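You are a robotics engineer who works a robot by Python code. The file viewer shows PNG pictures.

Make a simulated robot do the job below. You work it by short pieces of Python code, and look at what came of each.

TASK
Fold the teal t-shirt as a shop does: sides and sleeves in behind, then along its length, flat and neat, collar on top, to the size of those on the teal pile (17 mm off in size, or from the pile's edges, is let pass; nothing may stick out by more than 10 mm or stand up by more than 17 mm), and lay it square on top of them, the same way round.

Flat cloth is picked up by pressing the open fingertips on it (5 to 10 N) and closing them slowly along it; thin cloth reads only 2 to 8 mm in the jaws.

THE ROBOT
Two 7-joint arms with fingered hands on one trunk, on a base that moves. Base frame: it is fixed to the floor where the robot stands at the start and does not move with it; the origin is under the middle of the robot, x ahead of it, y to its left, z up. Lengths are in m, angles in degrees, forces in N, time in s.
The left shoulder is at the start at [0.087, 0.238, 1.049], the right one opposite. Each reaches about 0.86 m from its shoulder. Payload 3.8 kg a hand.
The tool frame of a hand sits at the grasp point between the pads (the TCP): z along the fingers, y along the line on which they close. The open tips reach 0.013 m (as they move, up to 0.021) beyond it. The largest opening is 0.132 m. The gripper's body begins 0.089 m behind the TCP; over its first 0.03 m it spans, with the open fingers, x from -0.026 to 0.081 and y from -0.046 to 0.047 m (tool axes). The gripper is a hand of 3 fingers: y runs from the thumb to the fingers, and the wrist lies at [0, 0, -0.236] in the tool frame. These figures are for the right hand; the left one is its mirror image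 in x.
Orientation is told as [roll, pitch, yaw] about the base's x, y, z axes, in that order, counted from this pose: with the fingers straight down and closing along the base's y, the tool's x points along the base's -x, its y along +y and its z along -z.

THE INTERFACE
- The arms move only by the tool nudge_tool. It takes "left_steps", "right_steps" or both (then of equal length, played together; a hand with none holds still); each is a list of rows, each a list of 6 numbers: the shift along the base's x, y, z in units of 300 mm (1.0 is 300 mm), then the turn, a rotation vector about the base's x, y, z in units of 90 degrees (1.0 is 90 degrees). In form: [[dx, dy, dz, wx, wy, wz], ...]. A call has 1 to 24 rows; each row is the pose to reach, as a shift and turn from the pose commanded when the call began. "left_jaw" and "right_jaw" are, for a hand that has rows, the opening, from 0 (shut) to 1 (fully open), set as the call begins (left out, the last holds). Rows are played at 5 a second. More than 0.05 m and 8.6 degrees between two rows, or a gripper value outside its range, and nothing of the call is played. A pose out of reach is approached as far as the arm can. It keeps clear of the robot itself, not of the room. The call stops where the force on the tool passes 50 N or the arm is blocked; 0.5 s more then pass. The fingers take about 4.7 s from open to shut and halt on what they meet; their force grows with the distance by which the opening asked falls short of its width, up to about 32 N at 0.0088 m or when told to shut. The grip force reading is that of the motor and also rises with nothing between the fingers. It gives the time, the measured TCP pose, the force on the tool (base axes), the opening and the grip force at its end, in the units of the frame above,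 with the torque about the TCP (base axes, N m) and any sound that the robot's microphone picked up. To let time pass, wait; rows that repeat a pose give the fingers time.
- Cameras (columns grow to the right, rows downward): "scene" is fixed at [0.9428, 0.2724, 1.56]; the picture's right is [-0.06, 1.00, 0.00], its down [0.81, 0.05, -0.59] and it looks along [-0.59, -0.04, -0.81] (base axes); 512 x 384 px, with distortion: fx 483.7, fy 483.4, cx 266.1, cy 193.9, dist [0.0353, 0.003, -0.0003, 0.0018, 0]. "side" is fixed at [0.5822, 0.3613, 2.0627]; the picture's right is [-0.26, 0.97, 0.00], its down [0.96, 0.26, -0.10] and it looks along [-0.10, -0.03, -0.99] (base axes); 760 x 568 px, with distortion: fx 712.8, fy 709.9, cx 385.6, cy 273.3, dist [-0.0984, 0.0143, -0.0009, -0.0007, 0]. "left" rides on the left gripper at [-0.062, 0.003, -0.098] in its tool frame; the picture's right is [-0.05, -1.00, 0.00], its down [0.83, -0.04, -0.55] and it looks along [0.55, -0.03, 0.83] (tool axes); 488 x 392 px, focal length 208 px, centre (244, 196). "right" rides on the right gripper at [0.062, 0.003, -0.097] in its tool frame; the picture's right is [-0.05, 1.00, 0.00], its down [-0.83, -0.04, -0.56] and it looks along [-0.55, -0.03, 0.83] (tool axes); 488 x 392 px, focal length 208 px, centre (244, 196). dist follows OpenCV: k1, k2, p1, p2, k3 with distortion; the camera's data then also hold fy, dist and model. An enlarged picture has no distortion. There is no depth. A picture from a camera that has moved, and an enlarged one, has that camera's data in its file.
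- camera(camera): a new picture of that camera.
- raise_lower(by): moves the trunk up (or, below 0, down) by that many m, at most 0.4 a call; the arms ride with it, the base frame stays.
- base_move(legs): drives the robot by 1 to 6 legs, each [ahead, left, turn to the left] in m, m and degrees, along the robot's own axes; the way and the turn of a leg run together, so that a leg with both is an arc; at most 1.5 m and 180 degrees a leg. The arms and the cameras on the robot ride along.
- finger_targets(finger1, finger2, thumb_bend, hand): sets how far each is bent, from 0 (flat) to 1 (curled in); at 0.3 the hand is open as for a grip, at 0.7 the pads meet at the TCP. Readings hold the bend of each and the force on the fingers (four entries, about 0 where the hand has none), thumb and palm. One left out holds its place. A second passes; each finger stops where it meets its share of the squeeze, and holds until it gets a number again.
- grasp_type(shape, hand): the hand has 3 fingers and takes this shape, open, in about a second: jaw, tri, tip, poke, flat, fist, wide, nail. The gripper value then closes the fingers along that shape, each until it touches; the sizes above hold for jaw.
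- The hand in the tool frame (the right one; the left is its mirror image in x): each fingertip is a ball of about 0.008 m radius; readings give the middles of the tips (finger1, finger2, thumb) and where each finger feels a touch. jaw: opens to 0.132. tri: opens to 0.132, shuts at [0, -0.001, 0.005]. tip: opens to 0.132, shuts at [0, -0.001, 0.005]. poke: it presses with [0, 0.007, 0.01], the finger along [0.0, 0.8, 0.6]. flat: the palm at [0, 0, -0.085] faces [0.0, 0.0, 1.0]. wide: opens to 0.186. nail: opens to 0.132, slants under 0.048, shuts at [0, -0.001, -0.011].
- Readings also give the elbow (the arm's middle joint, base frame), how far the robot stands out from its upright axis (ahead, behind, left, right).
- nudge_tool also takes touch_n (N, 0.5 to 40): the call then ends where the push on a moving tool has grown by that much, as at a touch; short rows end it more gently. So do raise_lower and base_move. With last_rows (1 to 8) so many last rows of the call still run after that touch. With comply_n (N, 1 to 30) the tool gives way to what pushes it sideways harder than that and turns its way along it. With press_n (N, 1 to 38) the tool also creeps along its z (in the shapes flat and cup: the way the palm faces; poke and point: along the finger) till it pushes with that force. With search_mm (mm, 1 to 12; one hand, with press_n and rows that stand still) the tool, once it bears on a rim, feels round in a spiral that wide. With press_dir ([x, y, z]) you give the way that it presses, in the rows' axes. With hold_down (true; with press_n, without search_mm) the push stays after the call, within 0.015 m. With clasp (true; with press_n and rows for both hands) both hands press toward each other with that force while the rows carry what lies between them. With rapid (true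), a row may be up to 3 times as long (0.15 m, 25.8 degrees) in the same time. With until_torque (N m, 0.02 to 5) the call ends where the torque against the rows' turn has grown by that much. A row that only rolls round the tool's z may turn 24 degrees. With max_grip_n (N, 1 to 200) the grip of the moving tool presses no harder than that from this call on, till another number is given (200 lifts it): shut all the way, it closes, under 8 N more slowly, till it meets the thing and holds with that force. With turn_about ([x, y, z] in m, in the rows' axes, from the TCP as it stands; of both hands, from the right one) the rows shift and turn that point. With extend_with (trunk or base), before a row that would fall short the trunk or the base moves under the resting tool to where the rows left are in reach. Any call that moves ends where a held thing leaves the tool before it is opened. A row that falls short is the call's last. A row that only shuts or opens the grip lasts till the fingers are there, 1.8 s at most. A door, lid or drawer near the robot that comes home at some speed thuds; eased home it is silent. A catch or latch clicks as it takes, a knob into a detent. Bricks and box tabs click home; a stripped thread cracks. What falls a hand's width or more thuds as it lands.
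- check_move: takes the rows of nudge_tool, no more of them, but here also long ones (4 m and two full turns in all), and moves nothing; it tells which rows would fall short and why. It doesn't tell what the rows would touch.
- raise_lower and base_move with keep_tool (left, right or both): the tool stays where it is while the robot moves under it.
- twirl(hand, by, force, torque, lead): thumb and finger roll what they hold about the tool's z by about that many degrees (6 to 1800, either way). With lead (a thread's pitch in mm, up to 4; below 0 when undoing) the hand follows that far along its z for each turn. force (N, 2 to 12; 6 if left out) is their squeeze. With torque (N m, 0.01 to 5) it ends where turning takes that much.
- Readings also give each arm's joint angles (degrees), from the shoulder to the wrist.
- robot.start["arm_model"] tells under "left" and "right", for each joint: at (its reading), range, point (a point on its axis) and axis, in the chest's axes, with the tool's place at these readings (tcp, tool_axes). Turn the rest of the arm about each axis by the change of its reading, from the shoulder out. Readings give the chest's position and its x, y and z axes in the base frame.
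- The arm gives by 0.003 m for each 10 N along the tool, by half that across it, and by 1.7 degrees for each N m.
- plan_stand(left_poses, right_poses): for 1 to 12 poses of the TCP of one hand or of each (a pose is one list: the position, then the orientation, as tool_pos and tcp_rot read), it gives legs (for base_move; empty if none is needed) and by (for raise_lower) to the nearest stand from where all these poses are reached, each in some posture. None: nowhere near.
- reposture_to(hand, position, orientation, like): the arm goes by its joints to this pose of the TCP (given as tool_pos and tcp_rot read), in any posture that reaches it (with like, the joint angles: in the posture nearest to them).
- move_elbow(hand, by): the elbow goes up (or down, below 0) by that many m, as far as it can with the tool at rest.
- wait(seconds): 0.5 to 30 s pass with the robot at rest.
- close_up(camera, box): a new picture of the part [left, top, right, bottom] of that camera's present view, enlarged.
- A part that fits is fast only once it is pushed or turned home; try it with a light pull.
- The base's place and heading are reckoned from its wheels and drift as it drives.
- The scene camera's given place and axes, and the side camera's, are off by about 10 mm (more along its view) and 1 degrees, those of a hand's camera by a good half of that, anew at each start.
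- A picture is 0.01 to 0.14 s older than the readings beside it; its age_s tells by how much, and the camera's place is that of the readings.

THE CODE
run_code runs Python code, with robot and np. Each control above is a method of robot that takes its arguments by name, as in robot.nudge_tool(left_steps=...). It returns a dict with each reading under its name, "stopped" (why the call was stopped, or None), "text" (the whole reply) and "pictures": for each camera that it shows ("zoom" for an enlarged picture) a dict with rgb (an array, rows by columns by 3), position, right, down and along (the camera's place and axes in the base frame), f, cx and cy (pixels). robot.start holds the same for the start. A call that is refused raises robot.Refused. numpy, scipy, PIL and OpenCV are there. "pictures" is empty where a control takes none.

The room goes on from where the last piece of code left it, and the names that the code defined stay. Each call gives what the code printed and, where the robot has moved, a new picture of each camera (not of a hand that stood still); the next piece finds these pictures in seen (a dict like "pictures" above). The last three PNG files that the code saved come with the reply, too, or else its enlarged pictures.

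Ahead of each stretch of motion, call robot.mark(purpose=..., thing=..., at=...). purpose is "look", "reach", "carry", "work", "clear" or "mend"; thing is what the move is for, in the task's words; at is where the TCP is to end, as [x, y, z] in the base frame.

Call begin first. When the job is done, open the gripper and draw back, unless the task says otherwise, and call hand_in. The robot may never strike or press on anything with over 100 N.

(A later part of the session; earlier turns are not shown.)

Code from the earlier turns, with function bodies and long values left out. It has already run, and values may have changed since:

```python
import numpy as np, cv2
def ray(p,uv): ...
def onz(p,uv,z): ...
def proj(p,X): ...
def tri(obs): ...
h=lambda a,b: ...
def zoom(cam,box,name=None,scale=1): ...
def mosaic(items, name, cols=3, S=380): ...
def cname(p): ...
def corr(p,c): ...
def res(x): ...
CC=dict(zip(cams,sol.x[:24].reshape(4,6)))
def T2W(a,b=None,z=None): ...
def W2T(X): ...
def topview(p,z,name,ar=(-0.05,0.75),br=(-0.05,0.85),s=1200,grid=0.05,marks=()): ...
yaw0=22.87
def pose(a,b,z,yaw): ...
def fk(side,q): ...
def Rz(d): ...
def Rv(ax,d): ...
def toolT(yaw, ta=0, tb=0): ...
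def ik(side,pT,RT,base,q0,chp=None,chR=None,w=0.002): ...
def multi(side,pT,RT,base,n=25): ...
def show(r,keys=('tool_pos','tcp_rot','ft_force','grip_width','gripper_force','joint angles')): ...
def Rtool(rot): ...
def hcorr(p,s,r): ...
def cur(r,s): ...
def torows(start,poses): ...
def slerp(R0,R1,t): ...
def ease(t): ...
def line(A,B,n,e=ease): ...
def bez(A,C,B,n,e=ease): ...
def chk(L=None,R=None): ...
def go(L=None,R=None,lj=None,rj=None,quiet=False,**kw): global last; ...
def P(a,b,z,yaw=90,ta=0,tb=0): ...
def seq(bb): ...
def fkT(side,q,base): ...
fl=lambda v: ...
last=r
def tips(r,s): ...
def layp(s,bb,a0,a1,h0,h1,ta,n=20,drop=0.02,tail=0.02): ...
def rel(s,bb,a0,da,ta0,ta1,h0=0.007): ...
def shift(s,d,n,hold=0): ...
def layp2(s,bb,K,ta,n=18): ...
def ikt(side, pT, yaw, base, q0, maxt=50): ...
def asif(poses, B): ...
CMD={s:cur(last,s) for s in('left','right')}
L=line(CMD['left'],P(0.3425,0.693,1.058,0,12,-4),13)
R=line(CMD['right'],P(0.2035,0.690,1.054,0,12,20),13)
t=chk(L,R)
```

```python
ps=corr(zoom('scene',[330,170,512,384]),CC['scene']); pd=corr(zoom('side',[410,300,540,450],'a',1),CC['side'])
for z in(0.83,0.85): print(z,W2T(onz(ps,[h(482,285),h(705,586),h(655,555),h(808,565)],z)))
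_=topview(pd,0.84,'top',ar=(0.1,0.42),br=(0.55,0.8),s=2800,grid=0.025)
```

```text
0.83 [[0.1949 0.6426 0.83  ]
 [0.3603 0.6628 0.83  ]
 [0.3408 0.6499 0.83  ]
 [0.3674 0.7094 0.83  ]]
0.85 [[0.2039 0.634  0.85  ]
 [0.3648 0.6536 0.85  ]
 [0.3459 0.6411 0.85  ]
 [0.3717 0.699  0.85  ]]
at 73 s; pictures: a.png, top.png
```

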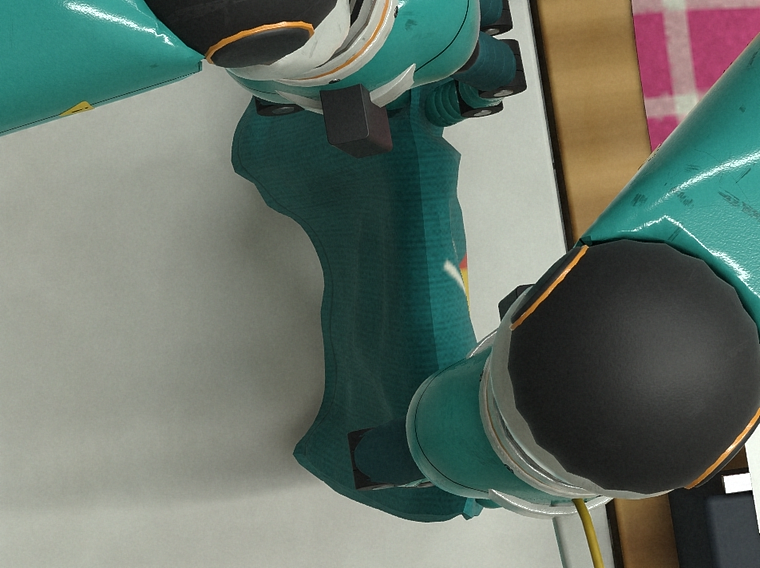

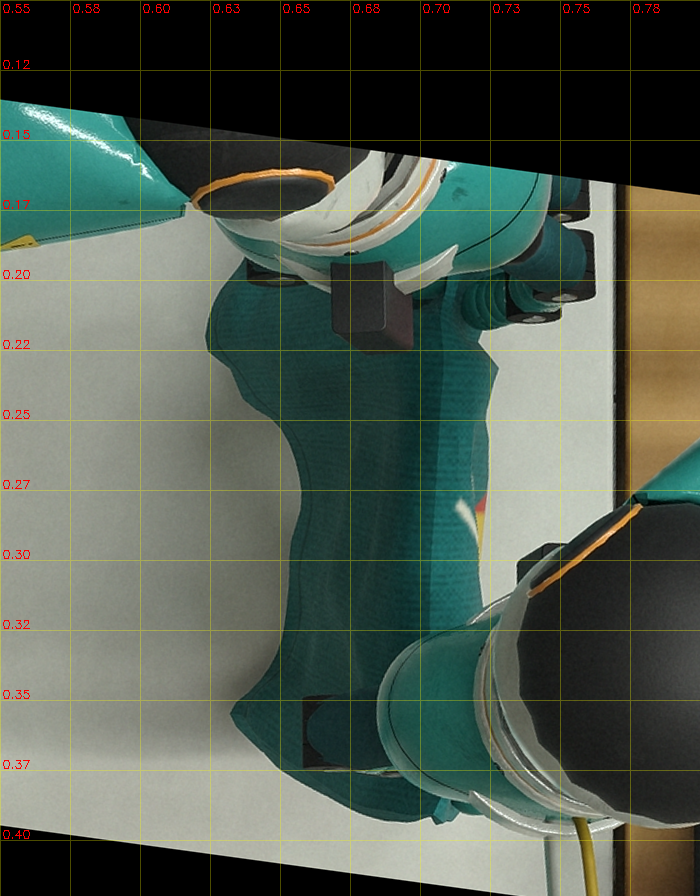

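```python
CMD={s:cur(last,s) for s in('left','right')}
B=(-0.187,0.19,-11)
for ta,tbl in[(25,-5),(22,-8),(20,-10)]:
    Ls=[P(0.556,0.34,1.04,0,28,-4),P(0.556,0.26,1.03,0,28,-4),P(0.556,0.15,0.95,0,26,tbl),P(0.556,0.055,0.875,0,ta,tbl),P(0.556,0.035,0.88,0,ta,tbl)]
    Rs=[P(0.417,0.34,1.04,0,30,25),P(0.417,0.26,1.03,0,28,22),P(0.417,0.15,0.95,0,26,18),P(0.417,0.055,0.875,0,ta,15),P(0.417,0.035,0.88,0,ta,15)]
    t=chk(asif(Ls,B),asif(Rs,B)).split('left fingertips')[0]
    print(B,ta,tbl,' | '.join(x[:140] for x in t.strip().split('\n')))
```

```text
(-0.187, 0.19, -11) 25 -5 every row is in reach
(-0.187, 0.19, -11) 22 -8 every row is in reach
(-0.187, 0.19, -11) 20 -10 every row is in reach
at 73 s; pictures: scene, side
```

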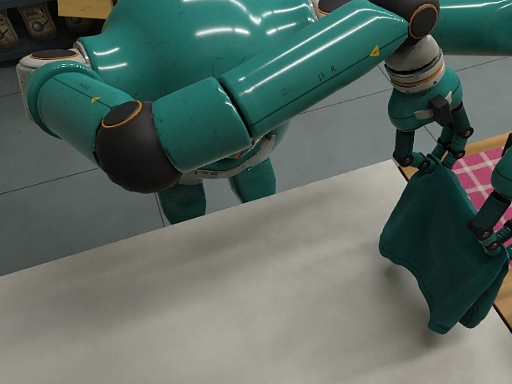

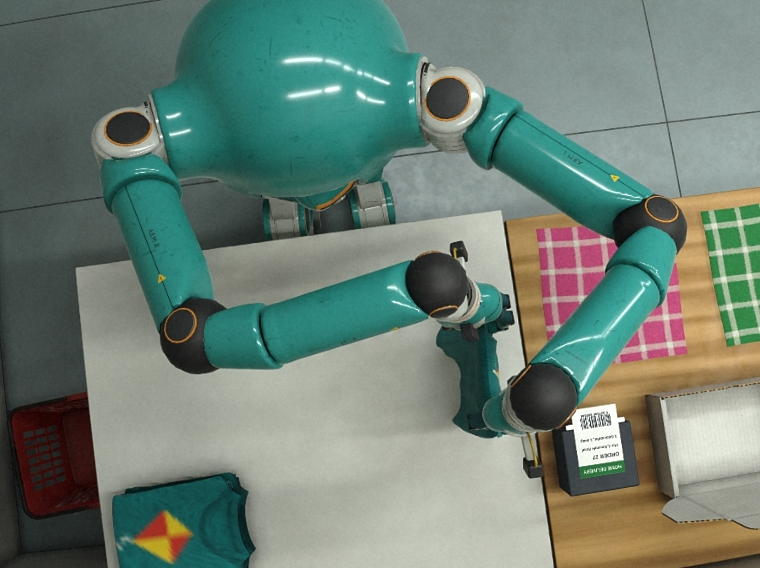

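```python
robot.mark(purpose='carry',thing='teal t-shirt to the teal pile',at=fl(T2W(0.383,0.33,1.054)))
r=robot.base_move(legs=[[0.031,-0.257,-11.2]]); last=r; show(r)
xy=r['robot x, y, heading']; BN=np.r_[W2T(xy[:2]+[0])[:2],xy[2]-yaw0]; print(BN)
CMD={s:cur(last,s) for s in('left','right')}
```

```text
t 80.0 stopped: stopped in leg 1: the robot was blocked (the scanner: something stands in the base's way); the commanded pose is now the measured one
  left T [0.3843 0.35   1.0542] tcp_rot=[-3.9, -11.7, 12.1] ft_force=[-0.1, -0.6, -0.6] grip_width=0.0027 gripper_force=32.2 joint angles=[121.4, 76.7, -56.5, 96.2, -78.9, 104.2, -39.8]
  right T [0.2471 0.3701 1.0496] tcp_rot=[19.9, -11.7, 12.4] ft_force=[0.8, -0.2, 0.0] grip_width=0.0027 gripper_force=32.1 joint angles=[141.8, 18.0, -64.1, 81.0, 96.2, -84.3, 5.9]
[ -0.188   0.213 -10.37 ]
at 80 s; pictures: scene, right, left, side
```

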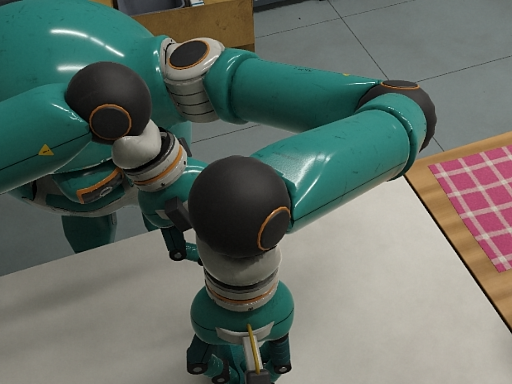

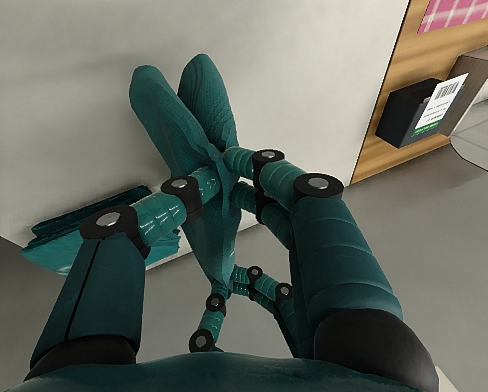

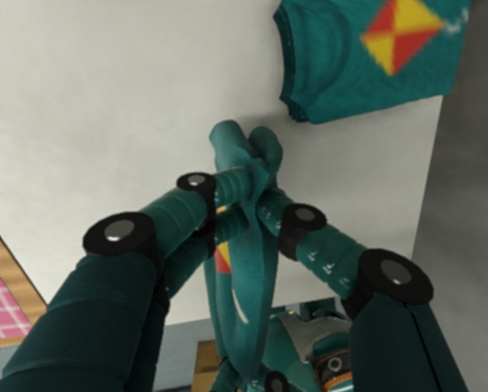

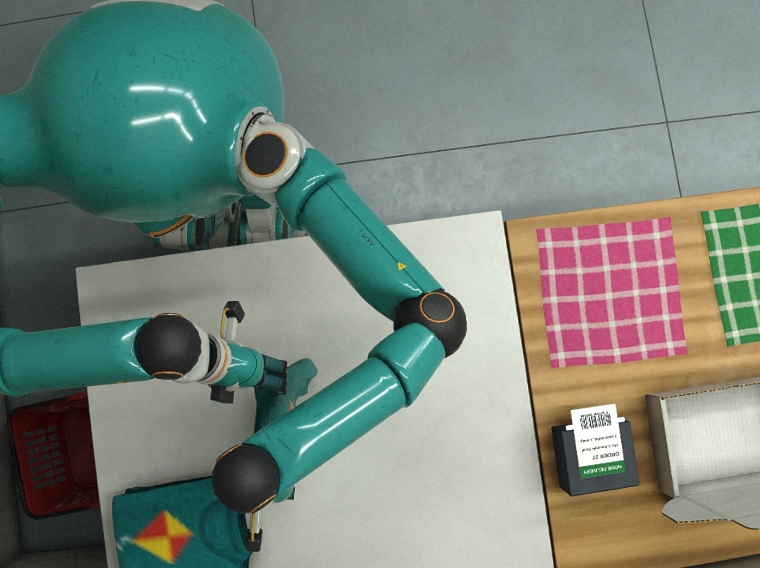

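```python
print(r['text'][-600:])
pl=hcorr(zoom('left',[260,0,488,150],'a',2),'left',last)
_=topview(pl,0.858,'top',ar=(0.36,0.62),br=(0.0,0.32),s=2800,grid=0.02)
for ta,tbl,tbr in[(30,-5,15),(27,-5,15),(25,-8,15),(22,-12,15),(25,-12,10)]:
    Ls=[P(0.556,0.34,1.04,0,28,-4),P(0.556,0.26,1.03,0,28,-4),P(0.556,0.15,0.95,0,26,tbl),P(0.556,0.055,0.875,0,ta,tbl),P(0.556,0.035,0.88,0,ta,tbl)]
    Rs=[P(0.417,0.34,1.04,0,30,25),P(0.417,0.26,1.03,0,28,22),P(0.417,0.15,0.95,0,26,18),P(0.417,0.055,0.875,0,ta,tbr),P(0.417,0.035,0.88,0,ta,tbr)]
    t=chk(Ls,Rs).split('left fingertips')[0]
    print(ta,tbl,' | '.join(x[:140] for x in t.strip().split('\n')))
```

```text
ngertips: [[0.0122, 0.003, 0.0056], [-0.012, 0.0036, 0.0051], [0.0002, -0.0147, 0.0029]]
right_joint angles: [141.8, 18.0, -64.1, 81.0, 96.2, -84.3, 5.9]
right_elbow: [0.7289, -0.1599, 1.1931]
trunk travel left (down, up): [-0.356, 0.126]
robot x, y, heading: [0.3378, -0.1067, 12.5]
stands out: [0.6, 0.28, 0.52, 0.31]
chest position: [0.3802, -0.0999, 1.0548]
chest axes: [[0.8574, 0.1897, -0.4784], [-0.216, 0.9764, 0.0], [0.4671, 0.1033, 0.8782]]
stops so far: 1
stopped in leg 1: the robot was blocked (the scanner: something stands in the base's way); the commanded pose is now the measured one
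30 -5 every row is in reach
27 -5 left hand would fall short: row 5 (row 5: the arm is stretched; short by 0.007 m and 0.0 degrees; the last pose is in reach with the trunk m
25 -8 left hand would fall short: row 5 (row 5: the arm is stretched; short by 0.006 m and 0.0 degrees; the last pose is in reach with the trunk m
22 -12 left hand would fall short: row 5 (row 5: the arm is stretched; short by 0.009 m and 0.0 degrees; no clear posture reaches the last pose fro
25 -12 every row is in reach
at 80 s; pictures: scene, side, a.png, top.png
```

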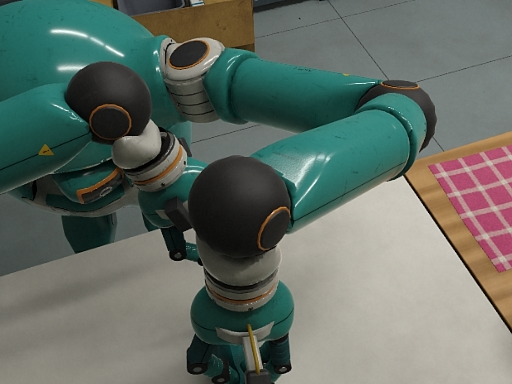

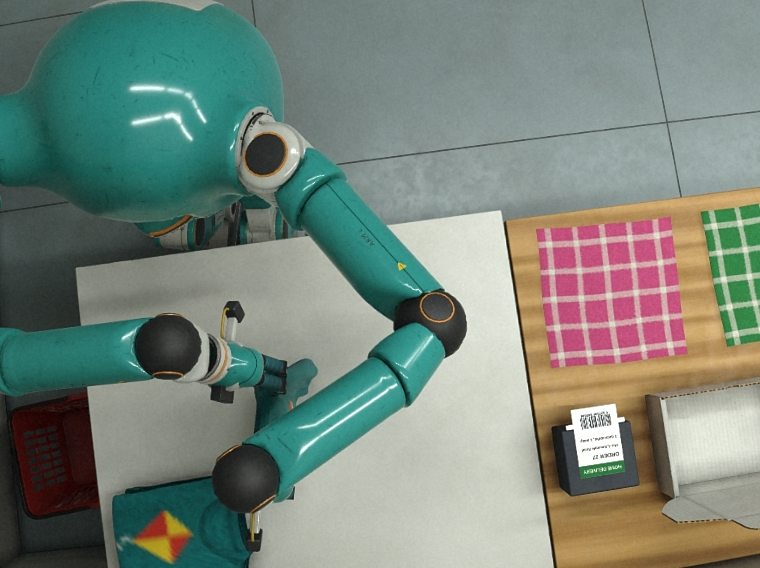

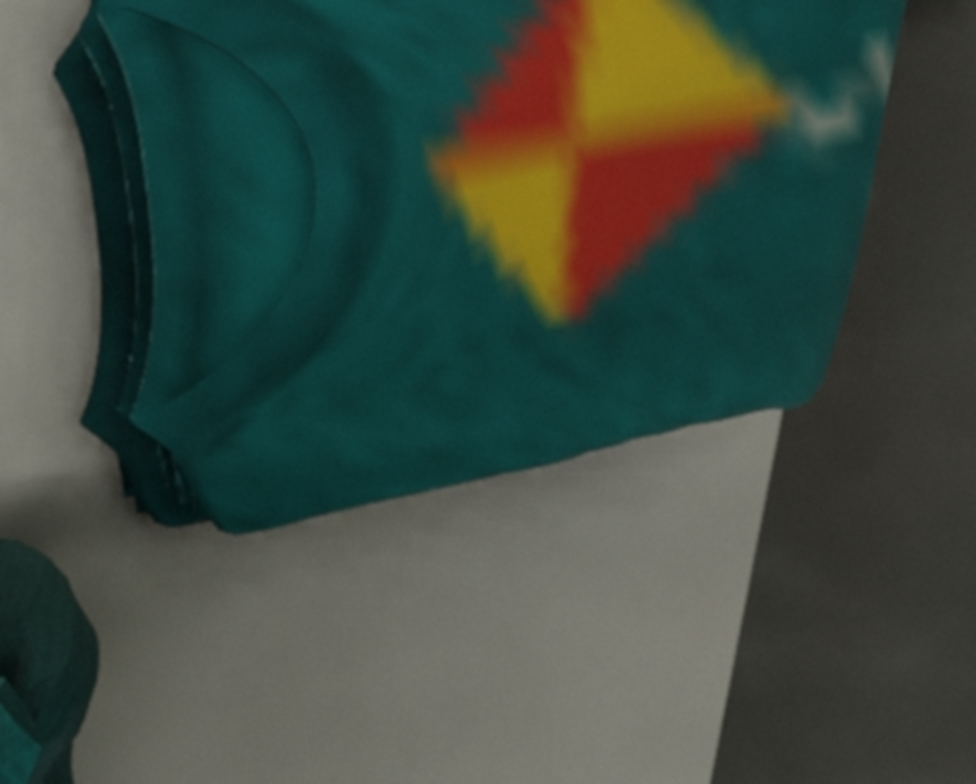

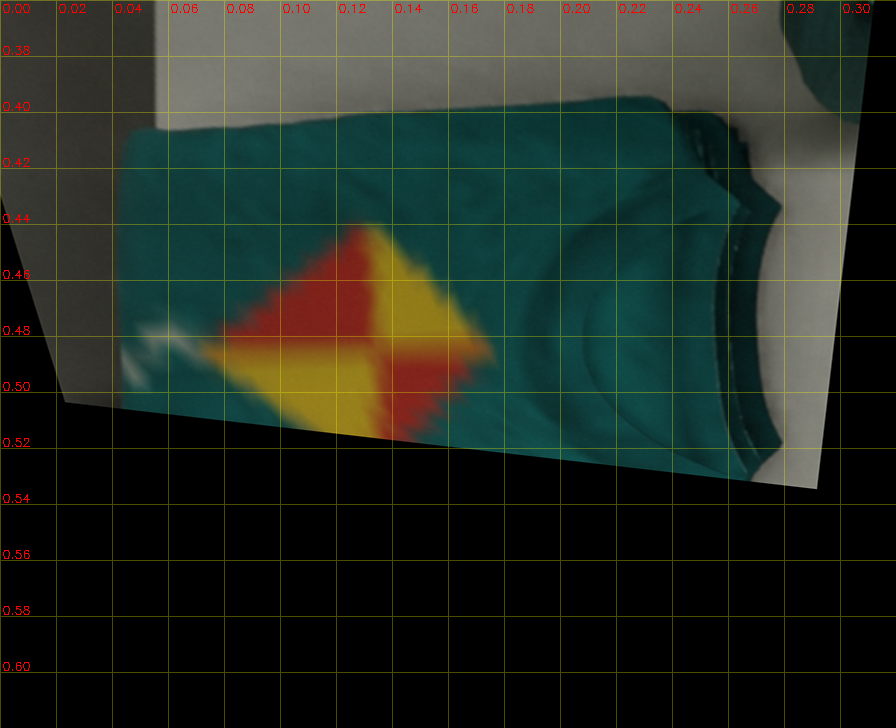

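```python
L=line(CMD['left'],P(0.5545,0.342,1.052,0,26,-4),12); R=line(CMD['right'],P(0.4155,0.339,1.048,0,27,22),12)
t=chk(L,R); print(t)
if t.startswith('every'):
    robot.mark(purpose='carry',thing='teal t-shirt to the teal pile',at=fl(T2W(*L[-1][0])))
    r=go(L,R)
    pl=hcorr(zoom('left',[150,0,488,260],'a',2),'left',last); pr=hcorr(zoom('right',[0,0,330,300],'b',2),'right',last); pd=corr(zoom('side',[190,430,370,568],'c'),CC['side'])
```

```text
every row is in reach
left fingertips at the last pose, as now bent (base frame): [[0.983, 0.308, 1.053], [0.963, 0.3, 1.042], [0.978, 0.287, 1.05]]
right fingertips at the last pose, as now bent (base frame): [[0.835, 0.245, 1.04], [0.854, 0.254, 1.051], [0.853, 0.234, 1.041]]
t 82.9 stopped: None
  left T [0.5541 0.3425 1.0521] tcp_rot=[-4.1, -25.8, 22.8] ft_force=[0.0, -1.8, -1.0] grip_width=0.0027 gripper_force=32.6 joint angles=[122.8, 62.3, -61.6, 66.5, -100.3, 91.2, -49.5]
  right T [0.4159 0.3396 1.048 ] tcp_rot=[21.8, -27.1, 22.9] ft_force=[1.1, -0.3, 0.0] grip_width=0.0023 gripper_force=31.7 joint angles=[135.8, 17.2, -65.5, 59.3, 86.1, -73.7, -31.1]
at 84 s; pictures: scene, right, left, side, a.png, b.png, c.png
```

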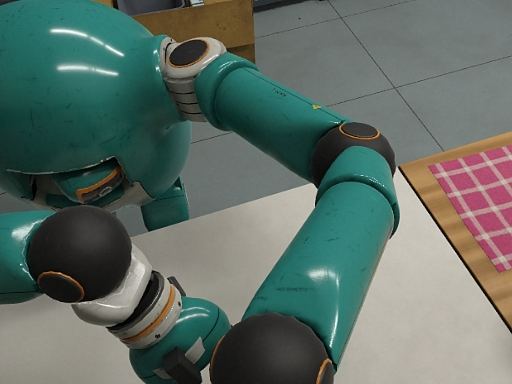

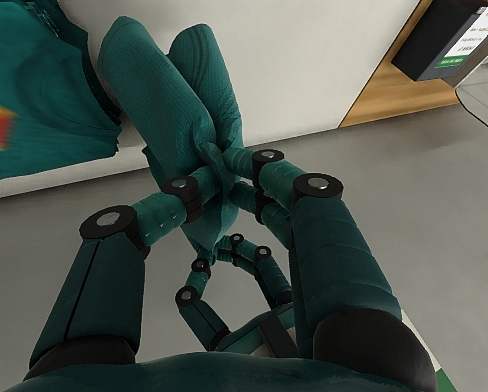

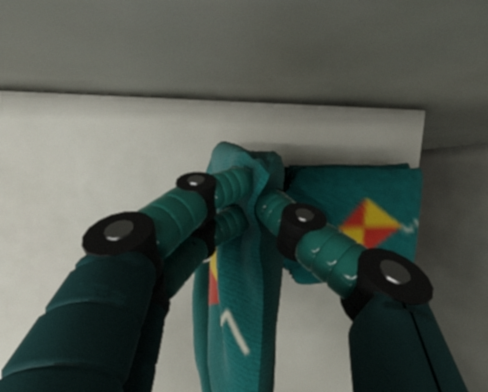

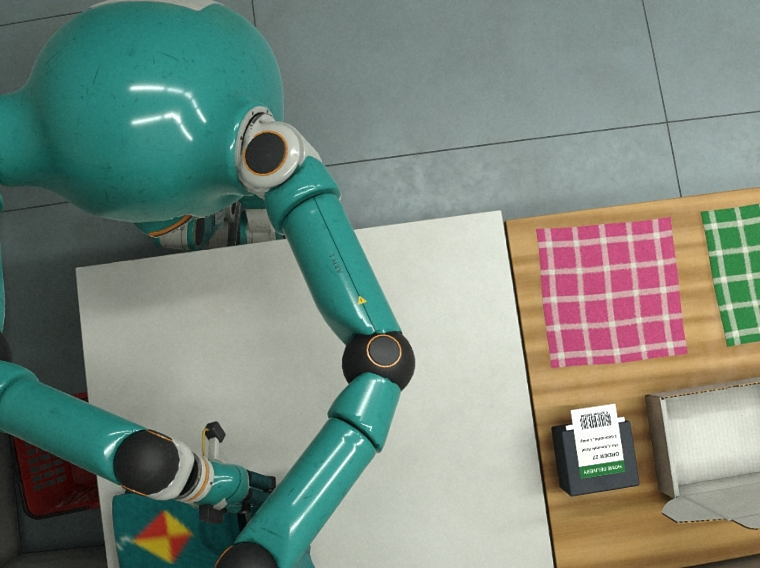

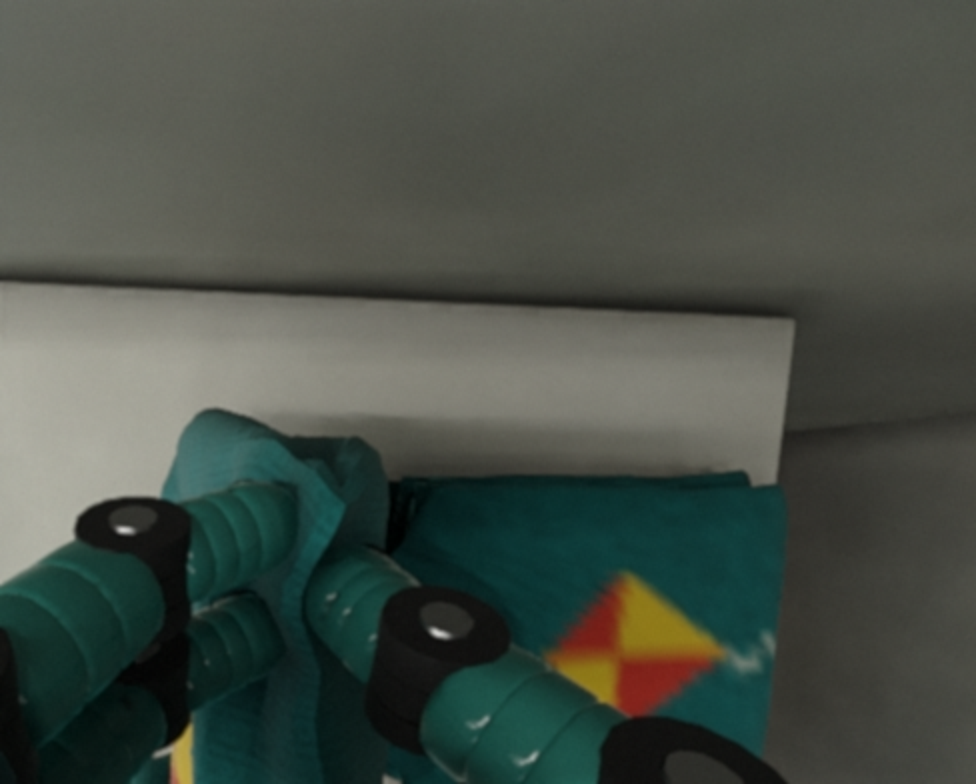

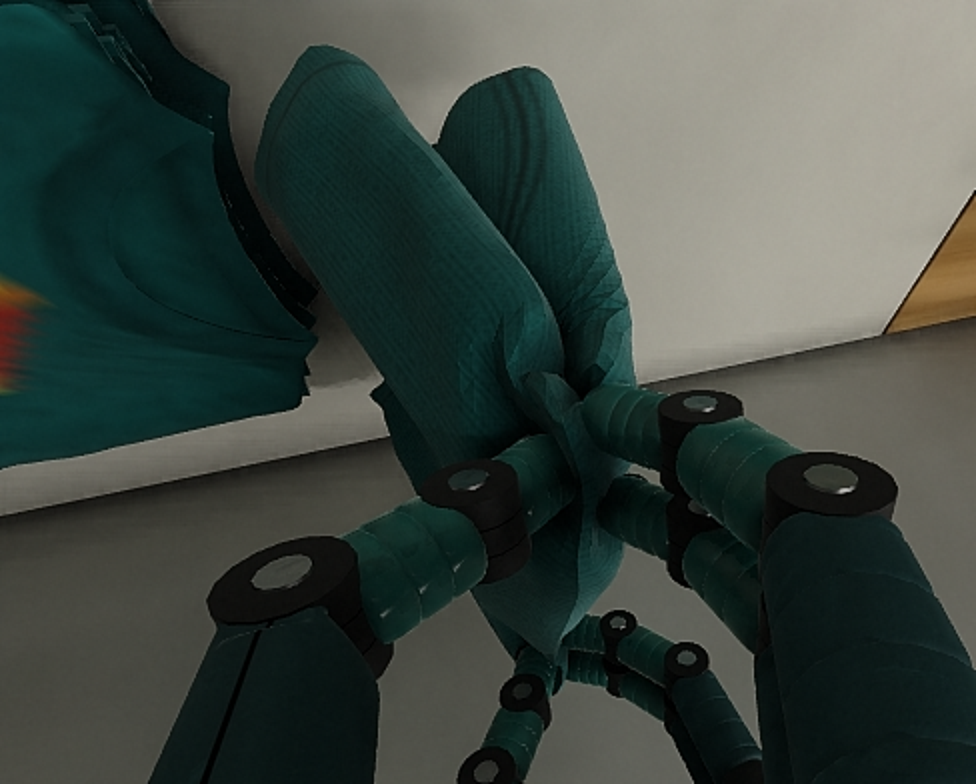

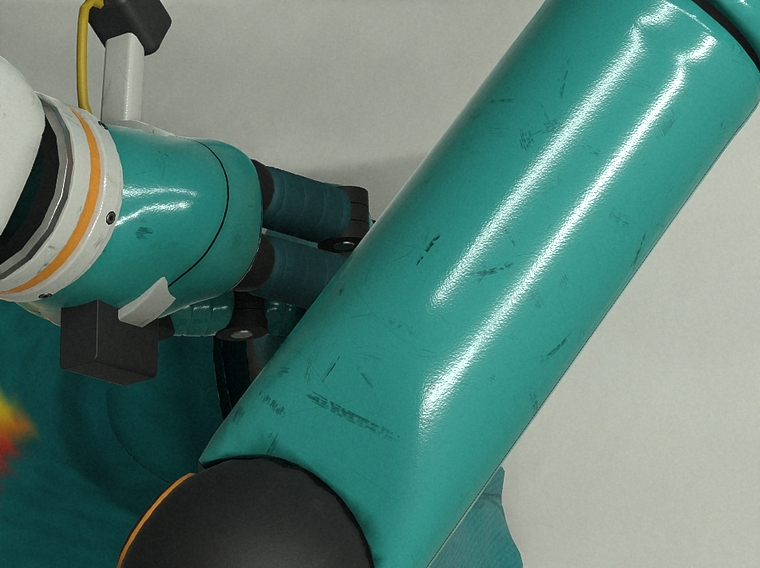

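```python
for z in(0.83,0.85,0.87,0.9):
    print(z,'near hem/shoulder',W2T(onz(pr,[h(318,45),h(527,67),h(256,175),h(372,395)],z))[:,:2].ravel(),'far shoulder/hem',W2T(onz(pl,[h(215,408),h(355,437)],z))[:,:2].ravel())
print('pile via left',W2T(onz(pl,[h(780,487),h(440,478),h(745,472)],0.857)),W2T(onz(pl,h(795,320),0.802)))
print('pile via right',W2T(onz(pr,[h(213,132),h(318,339)],0.853)),W2T(onz(pr,[h(229,88),h(318,291)],0.809)))
print(W2T(pl['position']),W2T(pr['position']))
zoom('right',[100,0,240,130],'a',2); zoom('left',[195,120,305,210],'b',2);
```

```text
0.83 near hem/shoulder [0.4114 0.3005 0.4194 0.3814 0.4561 0.2608 0.594  0.2701] far shoulder/hem [0.6116 0.3501 0.5987 0.2752]
0.85 near hem/shoulder [0.4044 0.3009 0.4118 0.3761 0.4459 0.264  0.574  0.2727] far shoulder/hem [0.6092 0.35   0.5971 0.2797]
0.87 near hem/shoulder [0.3974 0.3013 0.4042 0.3708 0.4358 0.2672 0.5541 0.2752] far shoulder/hem [0.6067 0.3499 0.5954 0.2842]
0.9 near hem/shoulder [0.3869 0.3019 0.3929 0.3628 0.4205 0.2721 0.5243 0.2791] far shoulder/hem [0.6031 0.3497 0.593  0.291 ]
pile via left [[0.5765 0.0511 0.857 ]
 [0.5774 0.2371 0.857 ]
 [0.584  0.0722 0.857 ]] [[0.6777 0.0006 0.802 ]]
pile via right [[0.4288 0.257  0.853 ]
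 [0.5256 0.2591 0.853 ]] [[0.4328 0.2617 0.809 ]
 [0.5297 0.2621 0.809 ]]
[0.5722 0.348  1.1532] [0.3125 0.3063 1.1127]
at 84 s; pictures: a.png, b.png
```

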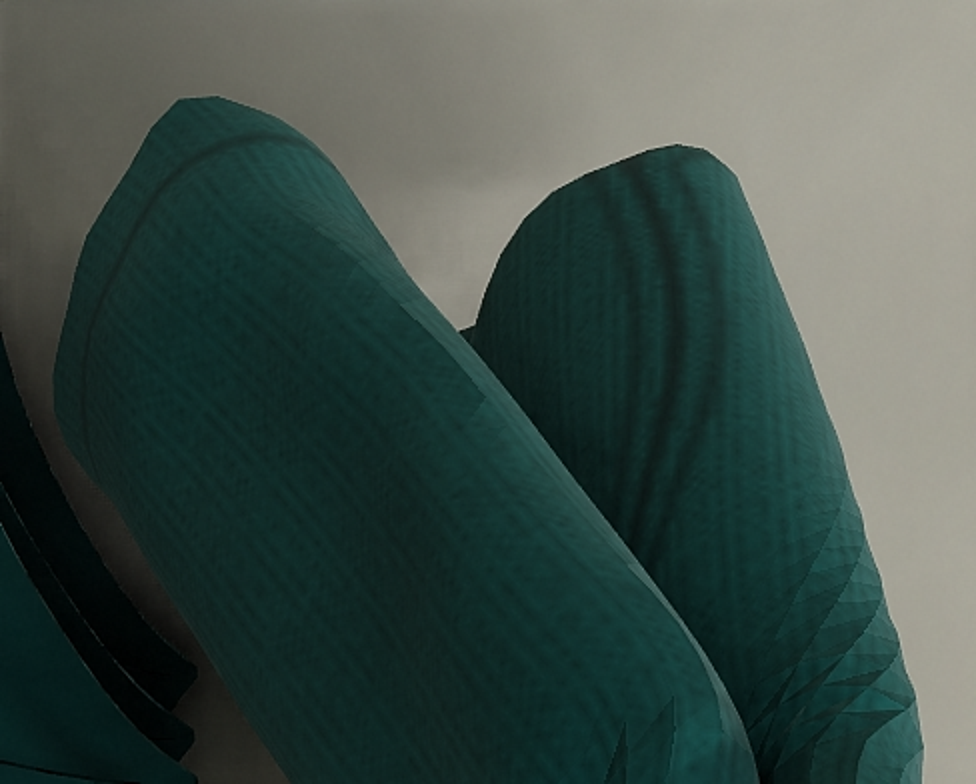

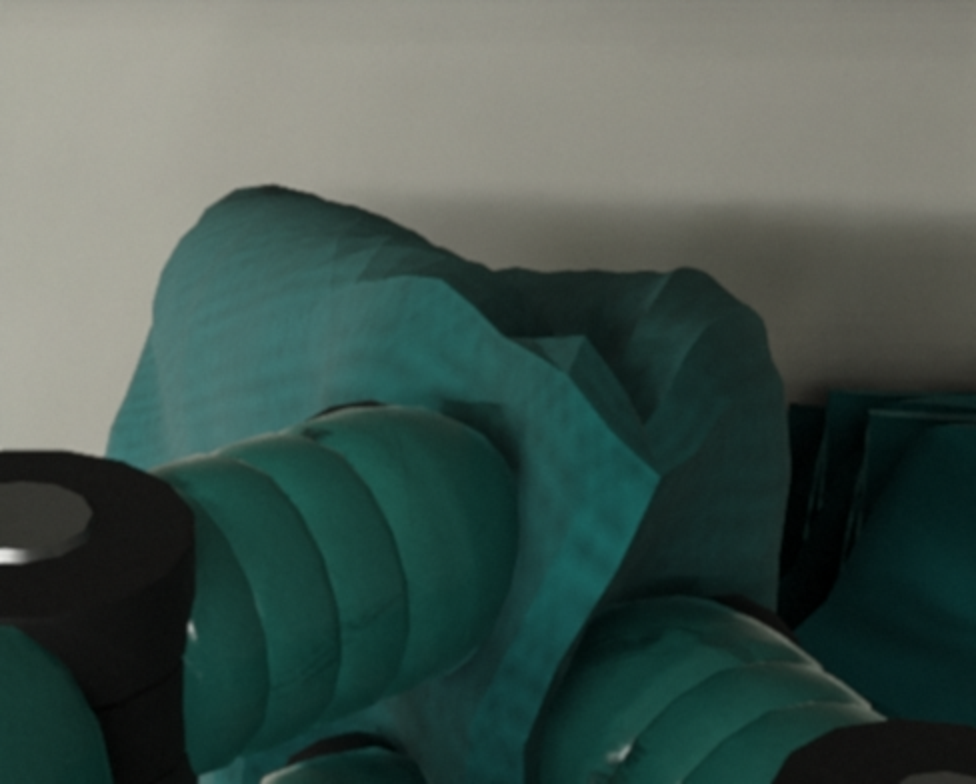

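```python
def laypath(K,n,tl,tr,e=ease):
    # K rows: centre a, b, z ; tl,tr: (ta,tb) per knot
    K=np.array(K); d=np.r_[0,np.cumsum(np.linalg.norm(np.diff(K,axis=0),axis=1))]; L=[];R=[]
    tl=np.array(tl,float);tr=np.array(tr,float)
    for i in range(1,n+1):
        s=e(i/n)*d[-1]; f=lambda M:np.array([np.interp(s,d,M[:,j]) for j in range(M.shape[1])])
        c=f(K); L.append(P(c[0]+0.0695,c[1]+0.0015,c[2]+0.002,0,*f(tl))); R.append(P(c[0]-0.0695,c[1]-0.0015,c[2]-0.002,0,*f(tr)))
    return L,R
K=[(0.485,0.3405,1.05),(0.478,0.325,1.035),(0.475,0.27,1.028),(0.477,0.20,0.992),(0.484,0.08,0.89),(0.486,0.057,0.878),(0.486,0.04,0.882)]
for tr_end in[(8,20),(12,20),(15,15),(18,15),(22,15)]:
    tl=[(26,-4),(25,-4),(24,-5),(24,-6),(25,-10),(25,-11),(26,-12)]
    tr=[(27,22),(25,22),(22,22),(18,21),tr_end,tr_end,tr_end]
    L,R=laypath(K,24,tl,tr); t=chk(L,R).split('left fingertips')[0]
    print(tr_end,' | '.join(x[:160] for x in t.strip().split('\n')))
```

```text
(8, 20) every row is in reach
(12, 20) every row is in reach
(15, 15) every row is in reach
(18, 15) every row is in reach
(22, 15) every row is in reach
at 84 s; pictures: scene, side
```

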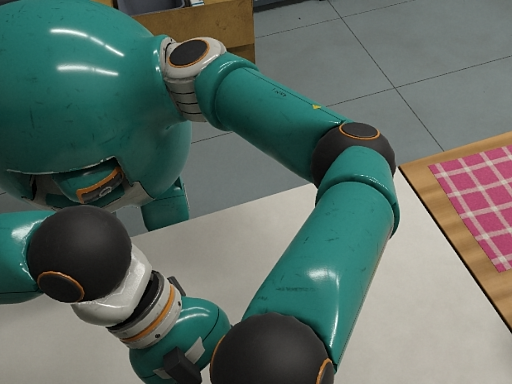

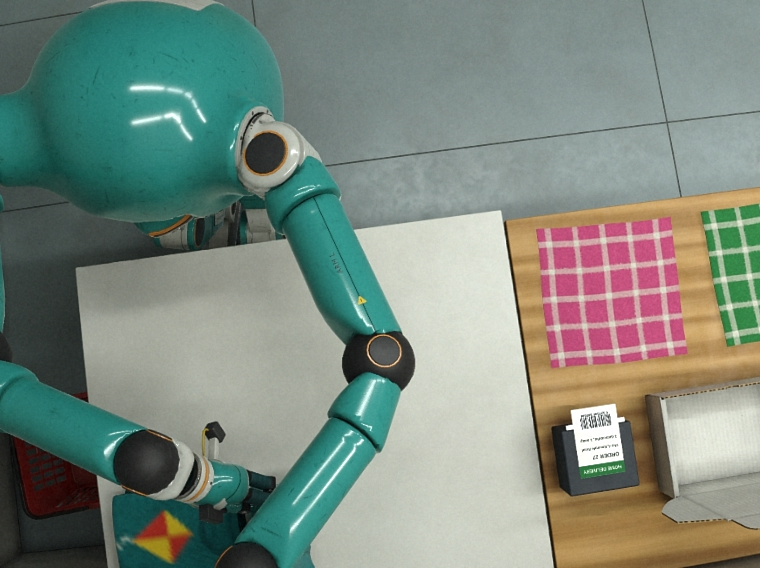

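```python
K=[(0.485,0.3405,1.05),(0.478,0.325,1.035),(0.475,0.27,1.028),(0.476,0.19,0.988)]
L,R=laypath(K,14,[(26,-4),(25,-4),(24,-5),(24,-6)],[(27,22),(24,22),(20,22),(15,21)])
t=chk(L,R); print(t)
if t.startswith('every'):
    robot.mark(purpose='carry',thing='teal t-shirt onto the teal pile',at=fl(T2W(0.5555,0.058,0.88)))
    r=go(L,R)
    pl=hcorr(zoom('left',[60,60,400,330],'a',2),'left',last); pr=hcorr(zoom('right',[60,0,440,300],'b',2),'right',last); pd=corr(zoom('side',[130,430,330,568],'c'),CC['side'])
```

```text
every row is in reach
left fingertips at the last pose, as now bent (base frame): [[1.033, 0.166, 0.99], [1.013, 0.157, 0.98], [1.028, 0.146, 0.989]]
right fingertips at the last pose, as now bent (base frame): [[0.884, 0.102, 0.98], [0.904, 0.112, 0.986], [0.902, 0.092, 0.979]]
t 87.3 stopped: None
  left T [0.5456 0.1913 0.9897] tcp_rot=[-5.6, -23.9, 22.9] ft_force=[0.3, -1.3, -1.1] grip_width=0.0027 gripper_force=31.9 joint angles=[122.8, 43.7, -64.7, 59.6, -104.2, 87.1, -38.4]
  right T [0.4068 0.1882 0.986 ] tcp_rot=[21.2, -15.1, 22.7] ft_force=[0.4, 0.0, 0.3] grip_width=0.0023 gripper_force=31.8 joint angles=[123.8, 37.1, -63.9, 74.9, 95.2, -79.1, -36.5]
at 88 s; pictures: scene, right, left, side, a.png, b.png, c.png
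```

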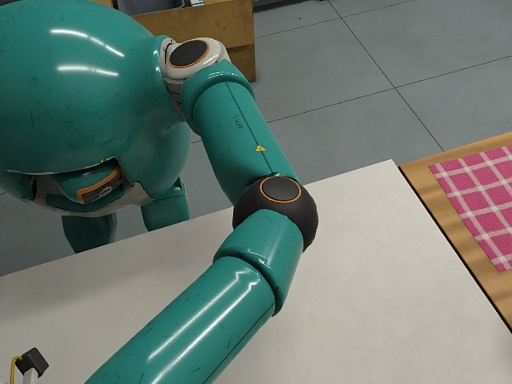

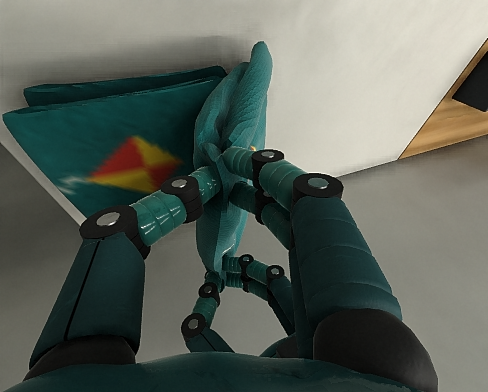

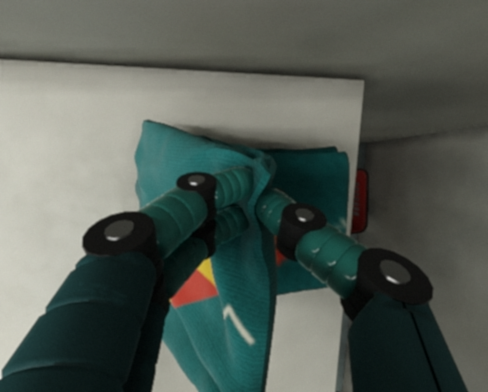

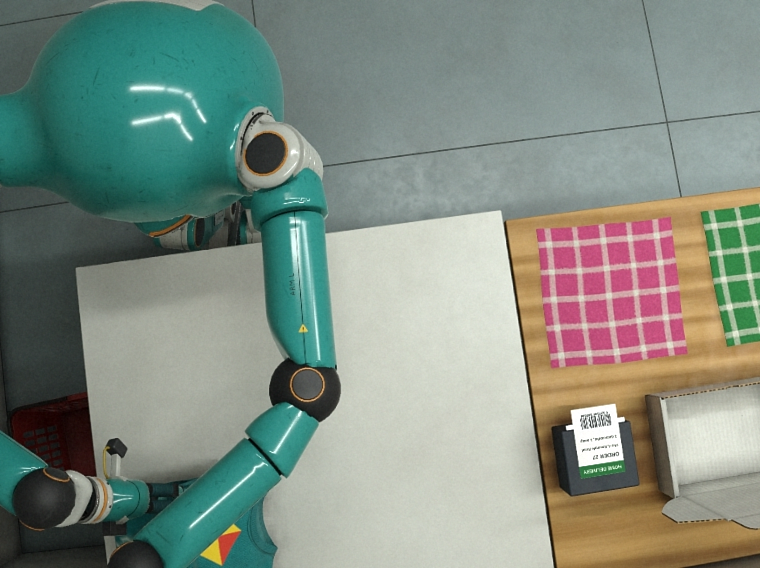

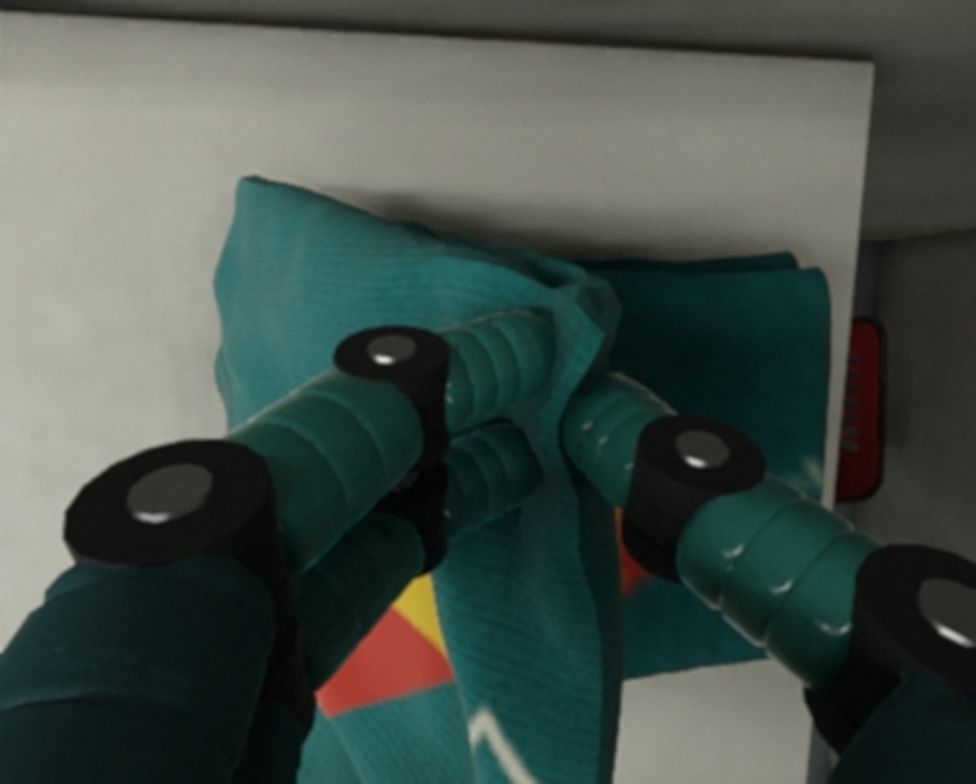

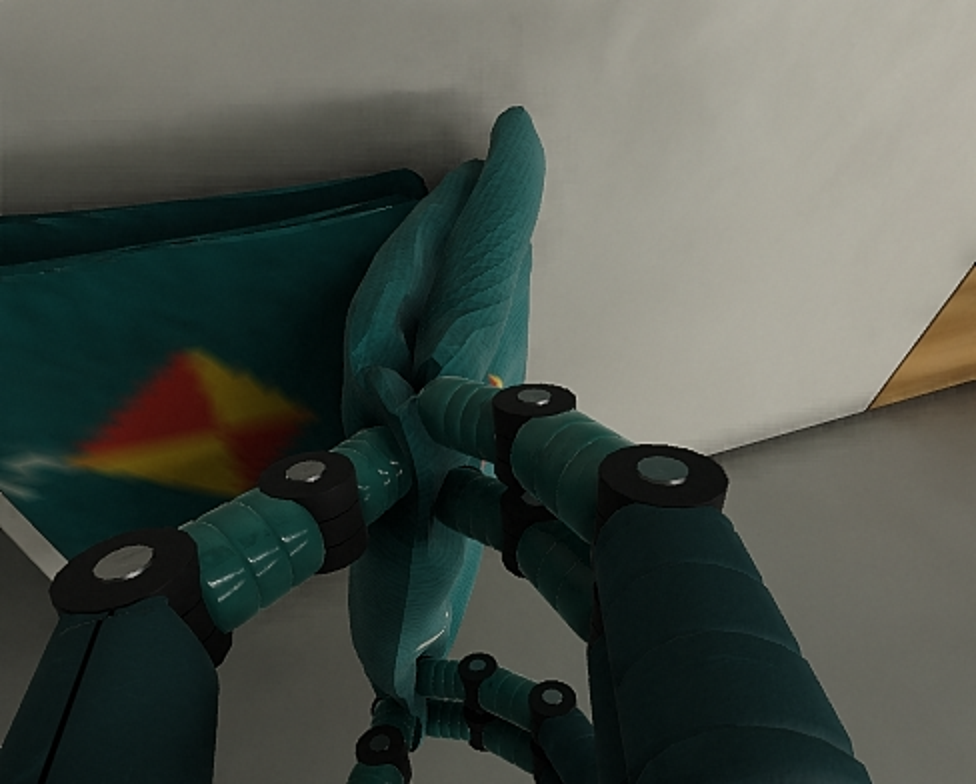

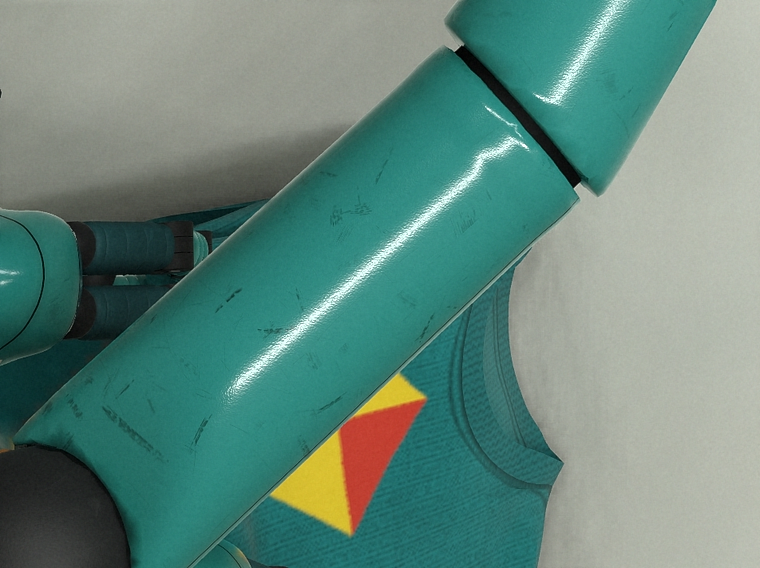

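```python
for z in(0.83,0.85,0.87):
    print(z,'near shoulder/hem',W2T(onz(pr,[h(517,107),h(478,160)],z))[:,:2].ravel(),'far shoulder',W2T(onz(pl,[h(245,178),h(410,222)],z))[:,:2].ravel(),'collar far tip',W2T(onz(pd,(563,464),z))[0,:2])
print('kite top',W2T(tri([(pd,(427,398)),(pr,h(496,378))])[0]))
```

```text
0.83 near shoulder/hem [0.3695 0.2774 0.3875 0.261 ] far shoulder [0.6111 0.2848 0.5959 0.2202] collar far tip [0.5314 0.3088]
0.85 near shoulder/hem [0.3653 0.2675 0.3818 0.2524] far shoulder [0.6077 0.2782 0.5937 0.2186] collar far tip [0.5262 0.3126]
0.87 near shoulder/hem [0.3611 0.2575 0.3761 0.2438] far shoulder [0.6044 0.2716 0.5915 0.217 ] collar far tip [0.521  0.3163]
kite top [0.4827 0.261  0.8611]
at 88 s; pictures: none, as the robot has not moved
```

```python
def pair(c,yaw,tl,tr,half=0.0695):
    Rr=Rz(yaw); u=Rr@np.array([half,0.0015,0.002]); c=np.array(c,float)
    return (c+u,Rr@toolT(0,*tl)),(c-u,Rr@toolT(0,*tr))
EL,ER=pair((0.325,0.365,1.056),-10.4,(12,-4),(12,20))
L=bez(CMD['left'],(0.545,0.33,1.085),EL,16); R=bez(CMD['right'],(0.406,0.33,1.081),ER,16)
t=chk(L,R); print(t)
if t.startswith('every'):
    robot.mark(purpose='mend',thing='teal t-shirt, back to the table to close its side folds',at=fl(T2W(*L[-1][0])))
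    r=go(L,R)
```

```text
every row is in reach
left fingertips at the last pose, as now bent (base frame): [[0.831, 0.254, 1.055], [0.808, 0.249, 1.05], [0.822, 0.235, 1.056]]
right fingertips at the last pose, as now bent (base frame): [[0.672, 0.218, 1.048], [0.695, 0.224, 1.054], [0.688, 0.205, 1.047]]
t 94.3 stopped: None
  left T [0.3929 0.3543 1.0581] tcp_rot=[-3.9, -12.2, 12.7] ft_force=[0.0, -0.4, -0.7] grip_width=0.0027 gripper_force=32.0 joint angles=[120.9, 76.1, -55.4, 94.2, -80.3, 105.0, -40.8]
  right T [0.2564 0.3764 1.0544] tcp_rot=[20.1, -12.2, 12.4] ft_force=[0.7, 0.0, 0.0] grip_width=0.0023 gripper_force=31.7 joint angles=[142.6, 16.9, -64.5, 77.7, 96.2, -84.0, 3.9]
at 94 s; pictures: scene, right, left, side
```

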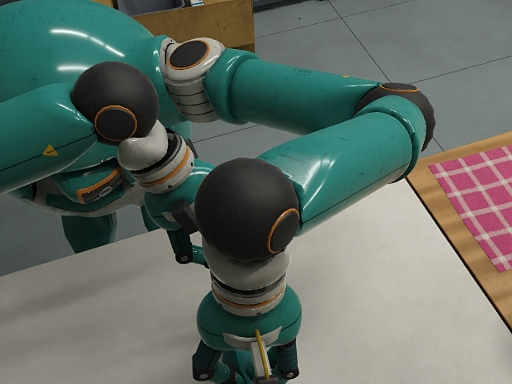

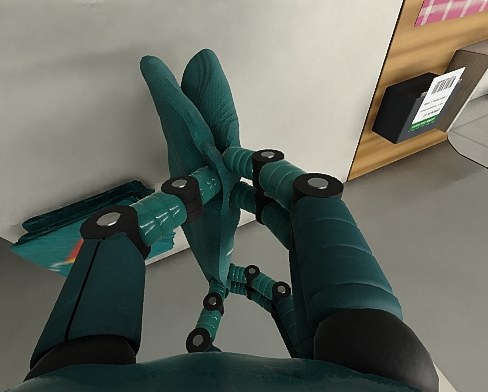

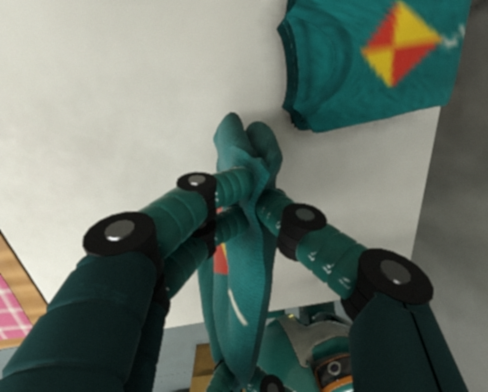

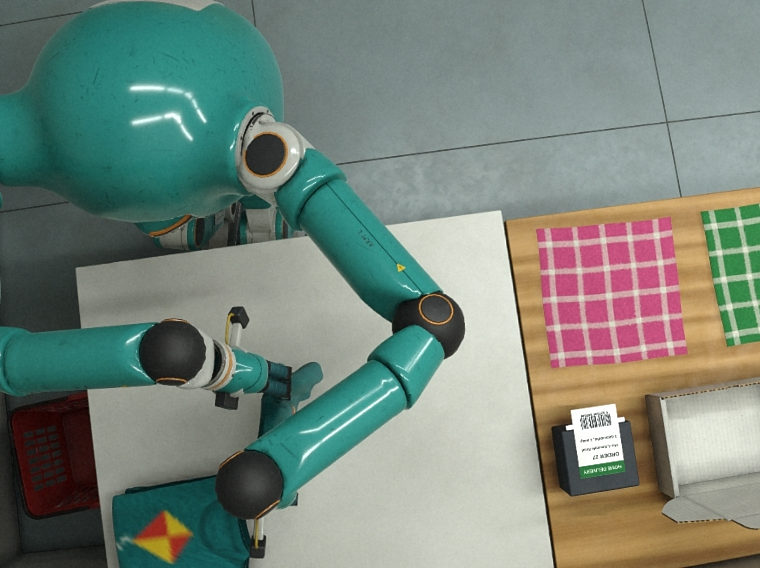

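```python
robot.mark(purpose='mend',thing='teal t-shirt, back to the table to close its side folds',at=fl(T2W(0.35,0.50,0.83)))
r=robot.base_move(legs=[[-0.032,0.273,10.37]]); last=r; show(r)
xy=r['robot x, y, heading']; BN=np.r_[W2T(xy[:2]+[0])[:2],xy[2]-yaw0]; print(BN)
CMD={s:cur(last,s) for s in('left','right')}
c0=(CMD['left'][0]+CMD['right'][0])/2; print(c0)
K=[tuple(c0),(c0[0]-0.004,0.705,1.025),(0.272,0.645,0.985),(0.27,0.525,0.845),(0.27,0.50,0.828)]
L,R=laypath(K,22,[(12,-4),(10,-3),(7,-2),(0,3),(0,4)],[(12,20),(10,20),(7,18),(0,12),(0,12)])
t=chk(L,R); print(t)
if t.startswith('every') and not r['stopped']:
    r=go(L,R)
    zoom('left',[0,50,330,360],'a',2); zoom('right',[160,50,488,360],'b',2)
```

```text
t 97.5 stopped: None
  left T [0.3509 0.729  1.0581] tcp_rot=[-3.9, -12.1, 23.1] ft_force=[0.1, -0.5, -0.6] grip_width=0.0027 gripper_force=32.0 joint angles=[120.9, 76.0, -55.4, 94.0, -80.3, 105.1, -41.0]
  right T [0.2122 0.7263 1.0542] tcp_rot=[20.1, -12.1, 22.9] ft_force=[0.7, -0.1, -0.2] grip_width=0.0023 gripper_force=32.1 joint angles=[142.6, 16.9, -64.5, 77.7, 96.3, -84.0, 3.9]
[-0.1995  0.4785  0.13  ]
[0.2815 0.7277 1.0562]
every row is in reach
left fingertips at the last pose, as now bent (base frame): [[0.721, 0.373, 0.825], [0.699, 0.363, 0.825], [0.717, 0.352, 0.826]]
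right fingertips at the last pose, as now bent (base frame): [[0.572, 0.307, 0.822], [0.594, 0.317, 0.822], [0.59, 0.296, 0.82]]
t 102.5 stopped: None
  left T [0.3391 0.5024 0.8301] tcp_rot=[3.9, -0.3, 22.8] ft_force=[-0.1, 0.1, 1.2] grip_width=0.0027 gripper_force=32.1 joint angles=[113.4, 37.1, -71.9, 84.0, -92.4, 95.3, -18.7]
  right T [0.1998 0.4995 0.8265] tcp_rot=[12.2, 0.1, 22.9] ft_force=[0.0, 0.2, 1.3] grip_width=0.0023 gripper_force=32.3 joint angles=[112.1, 47.8, -74.4, 119.2, 89.2, -76.2, 6.5]
at 103 s; pictures: scene, right, left, side, a.png, b.png
```

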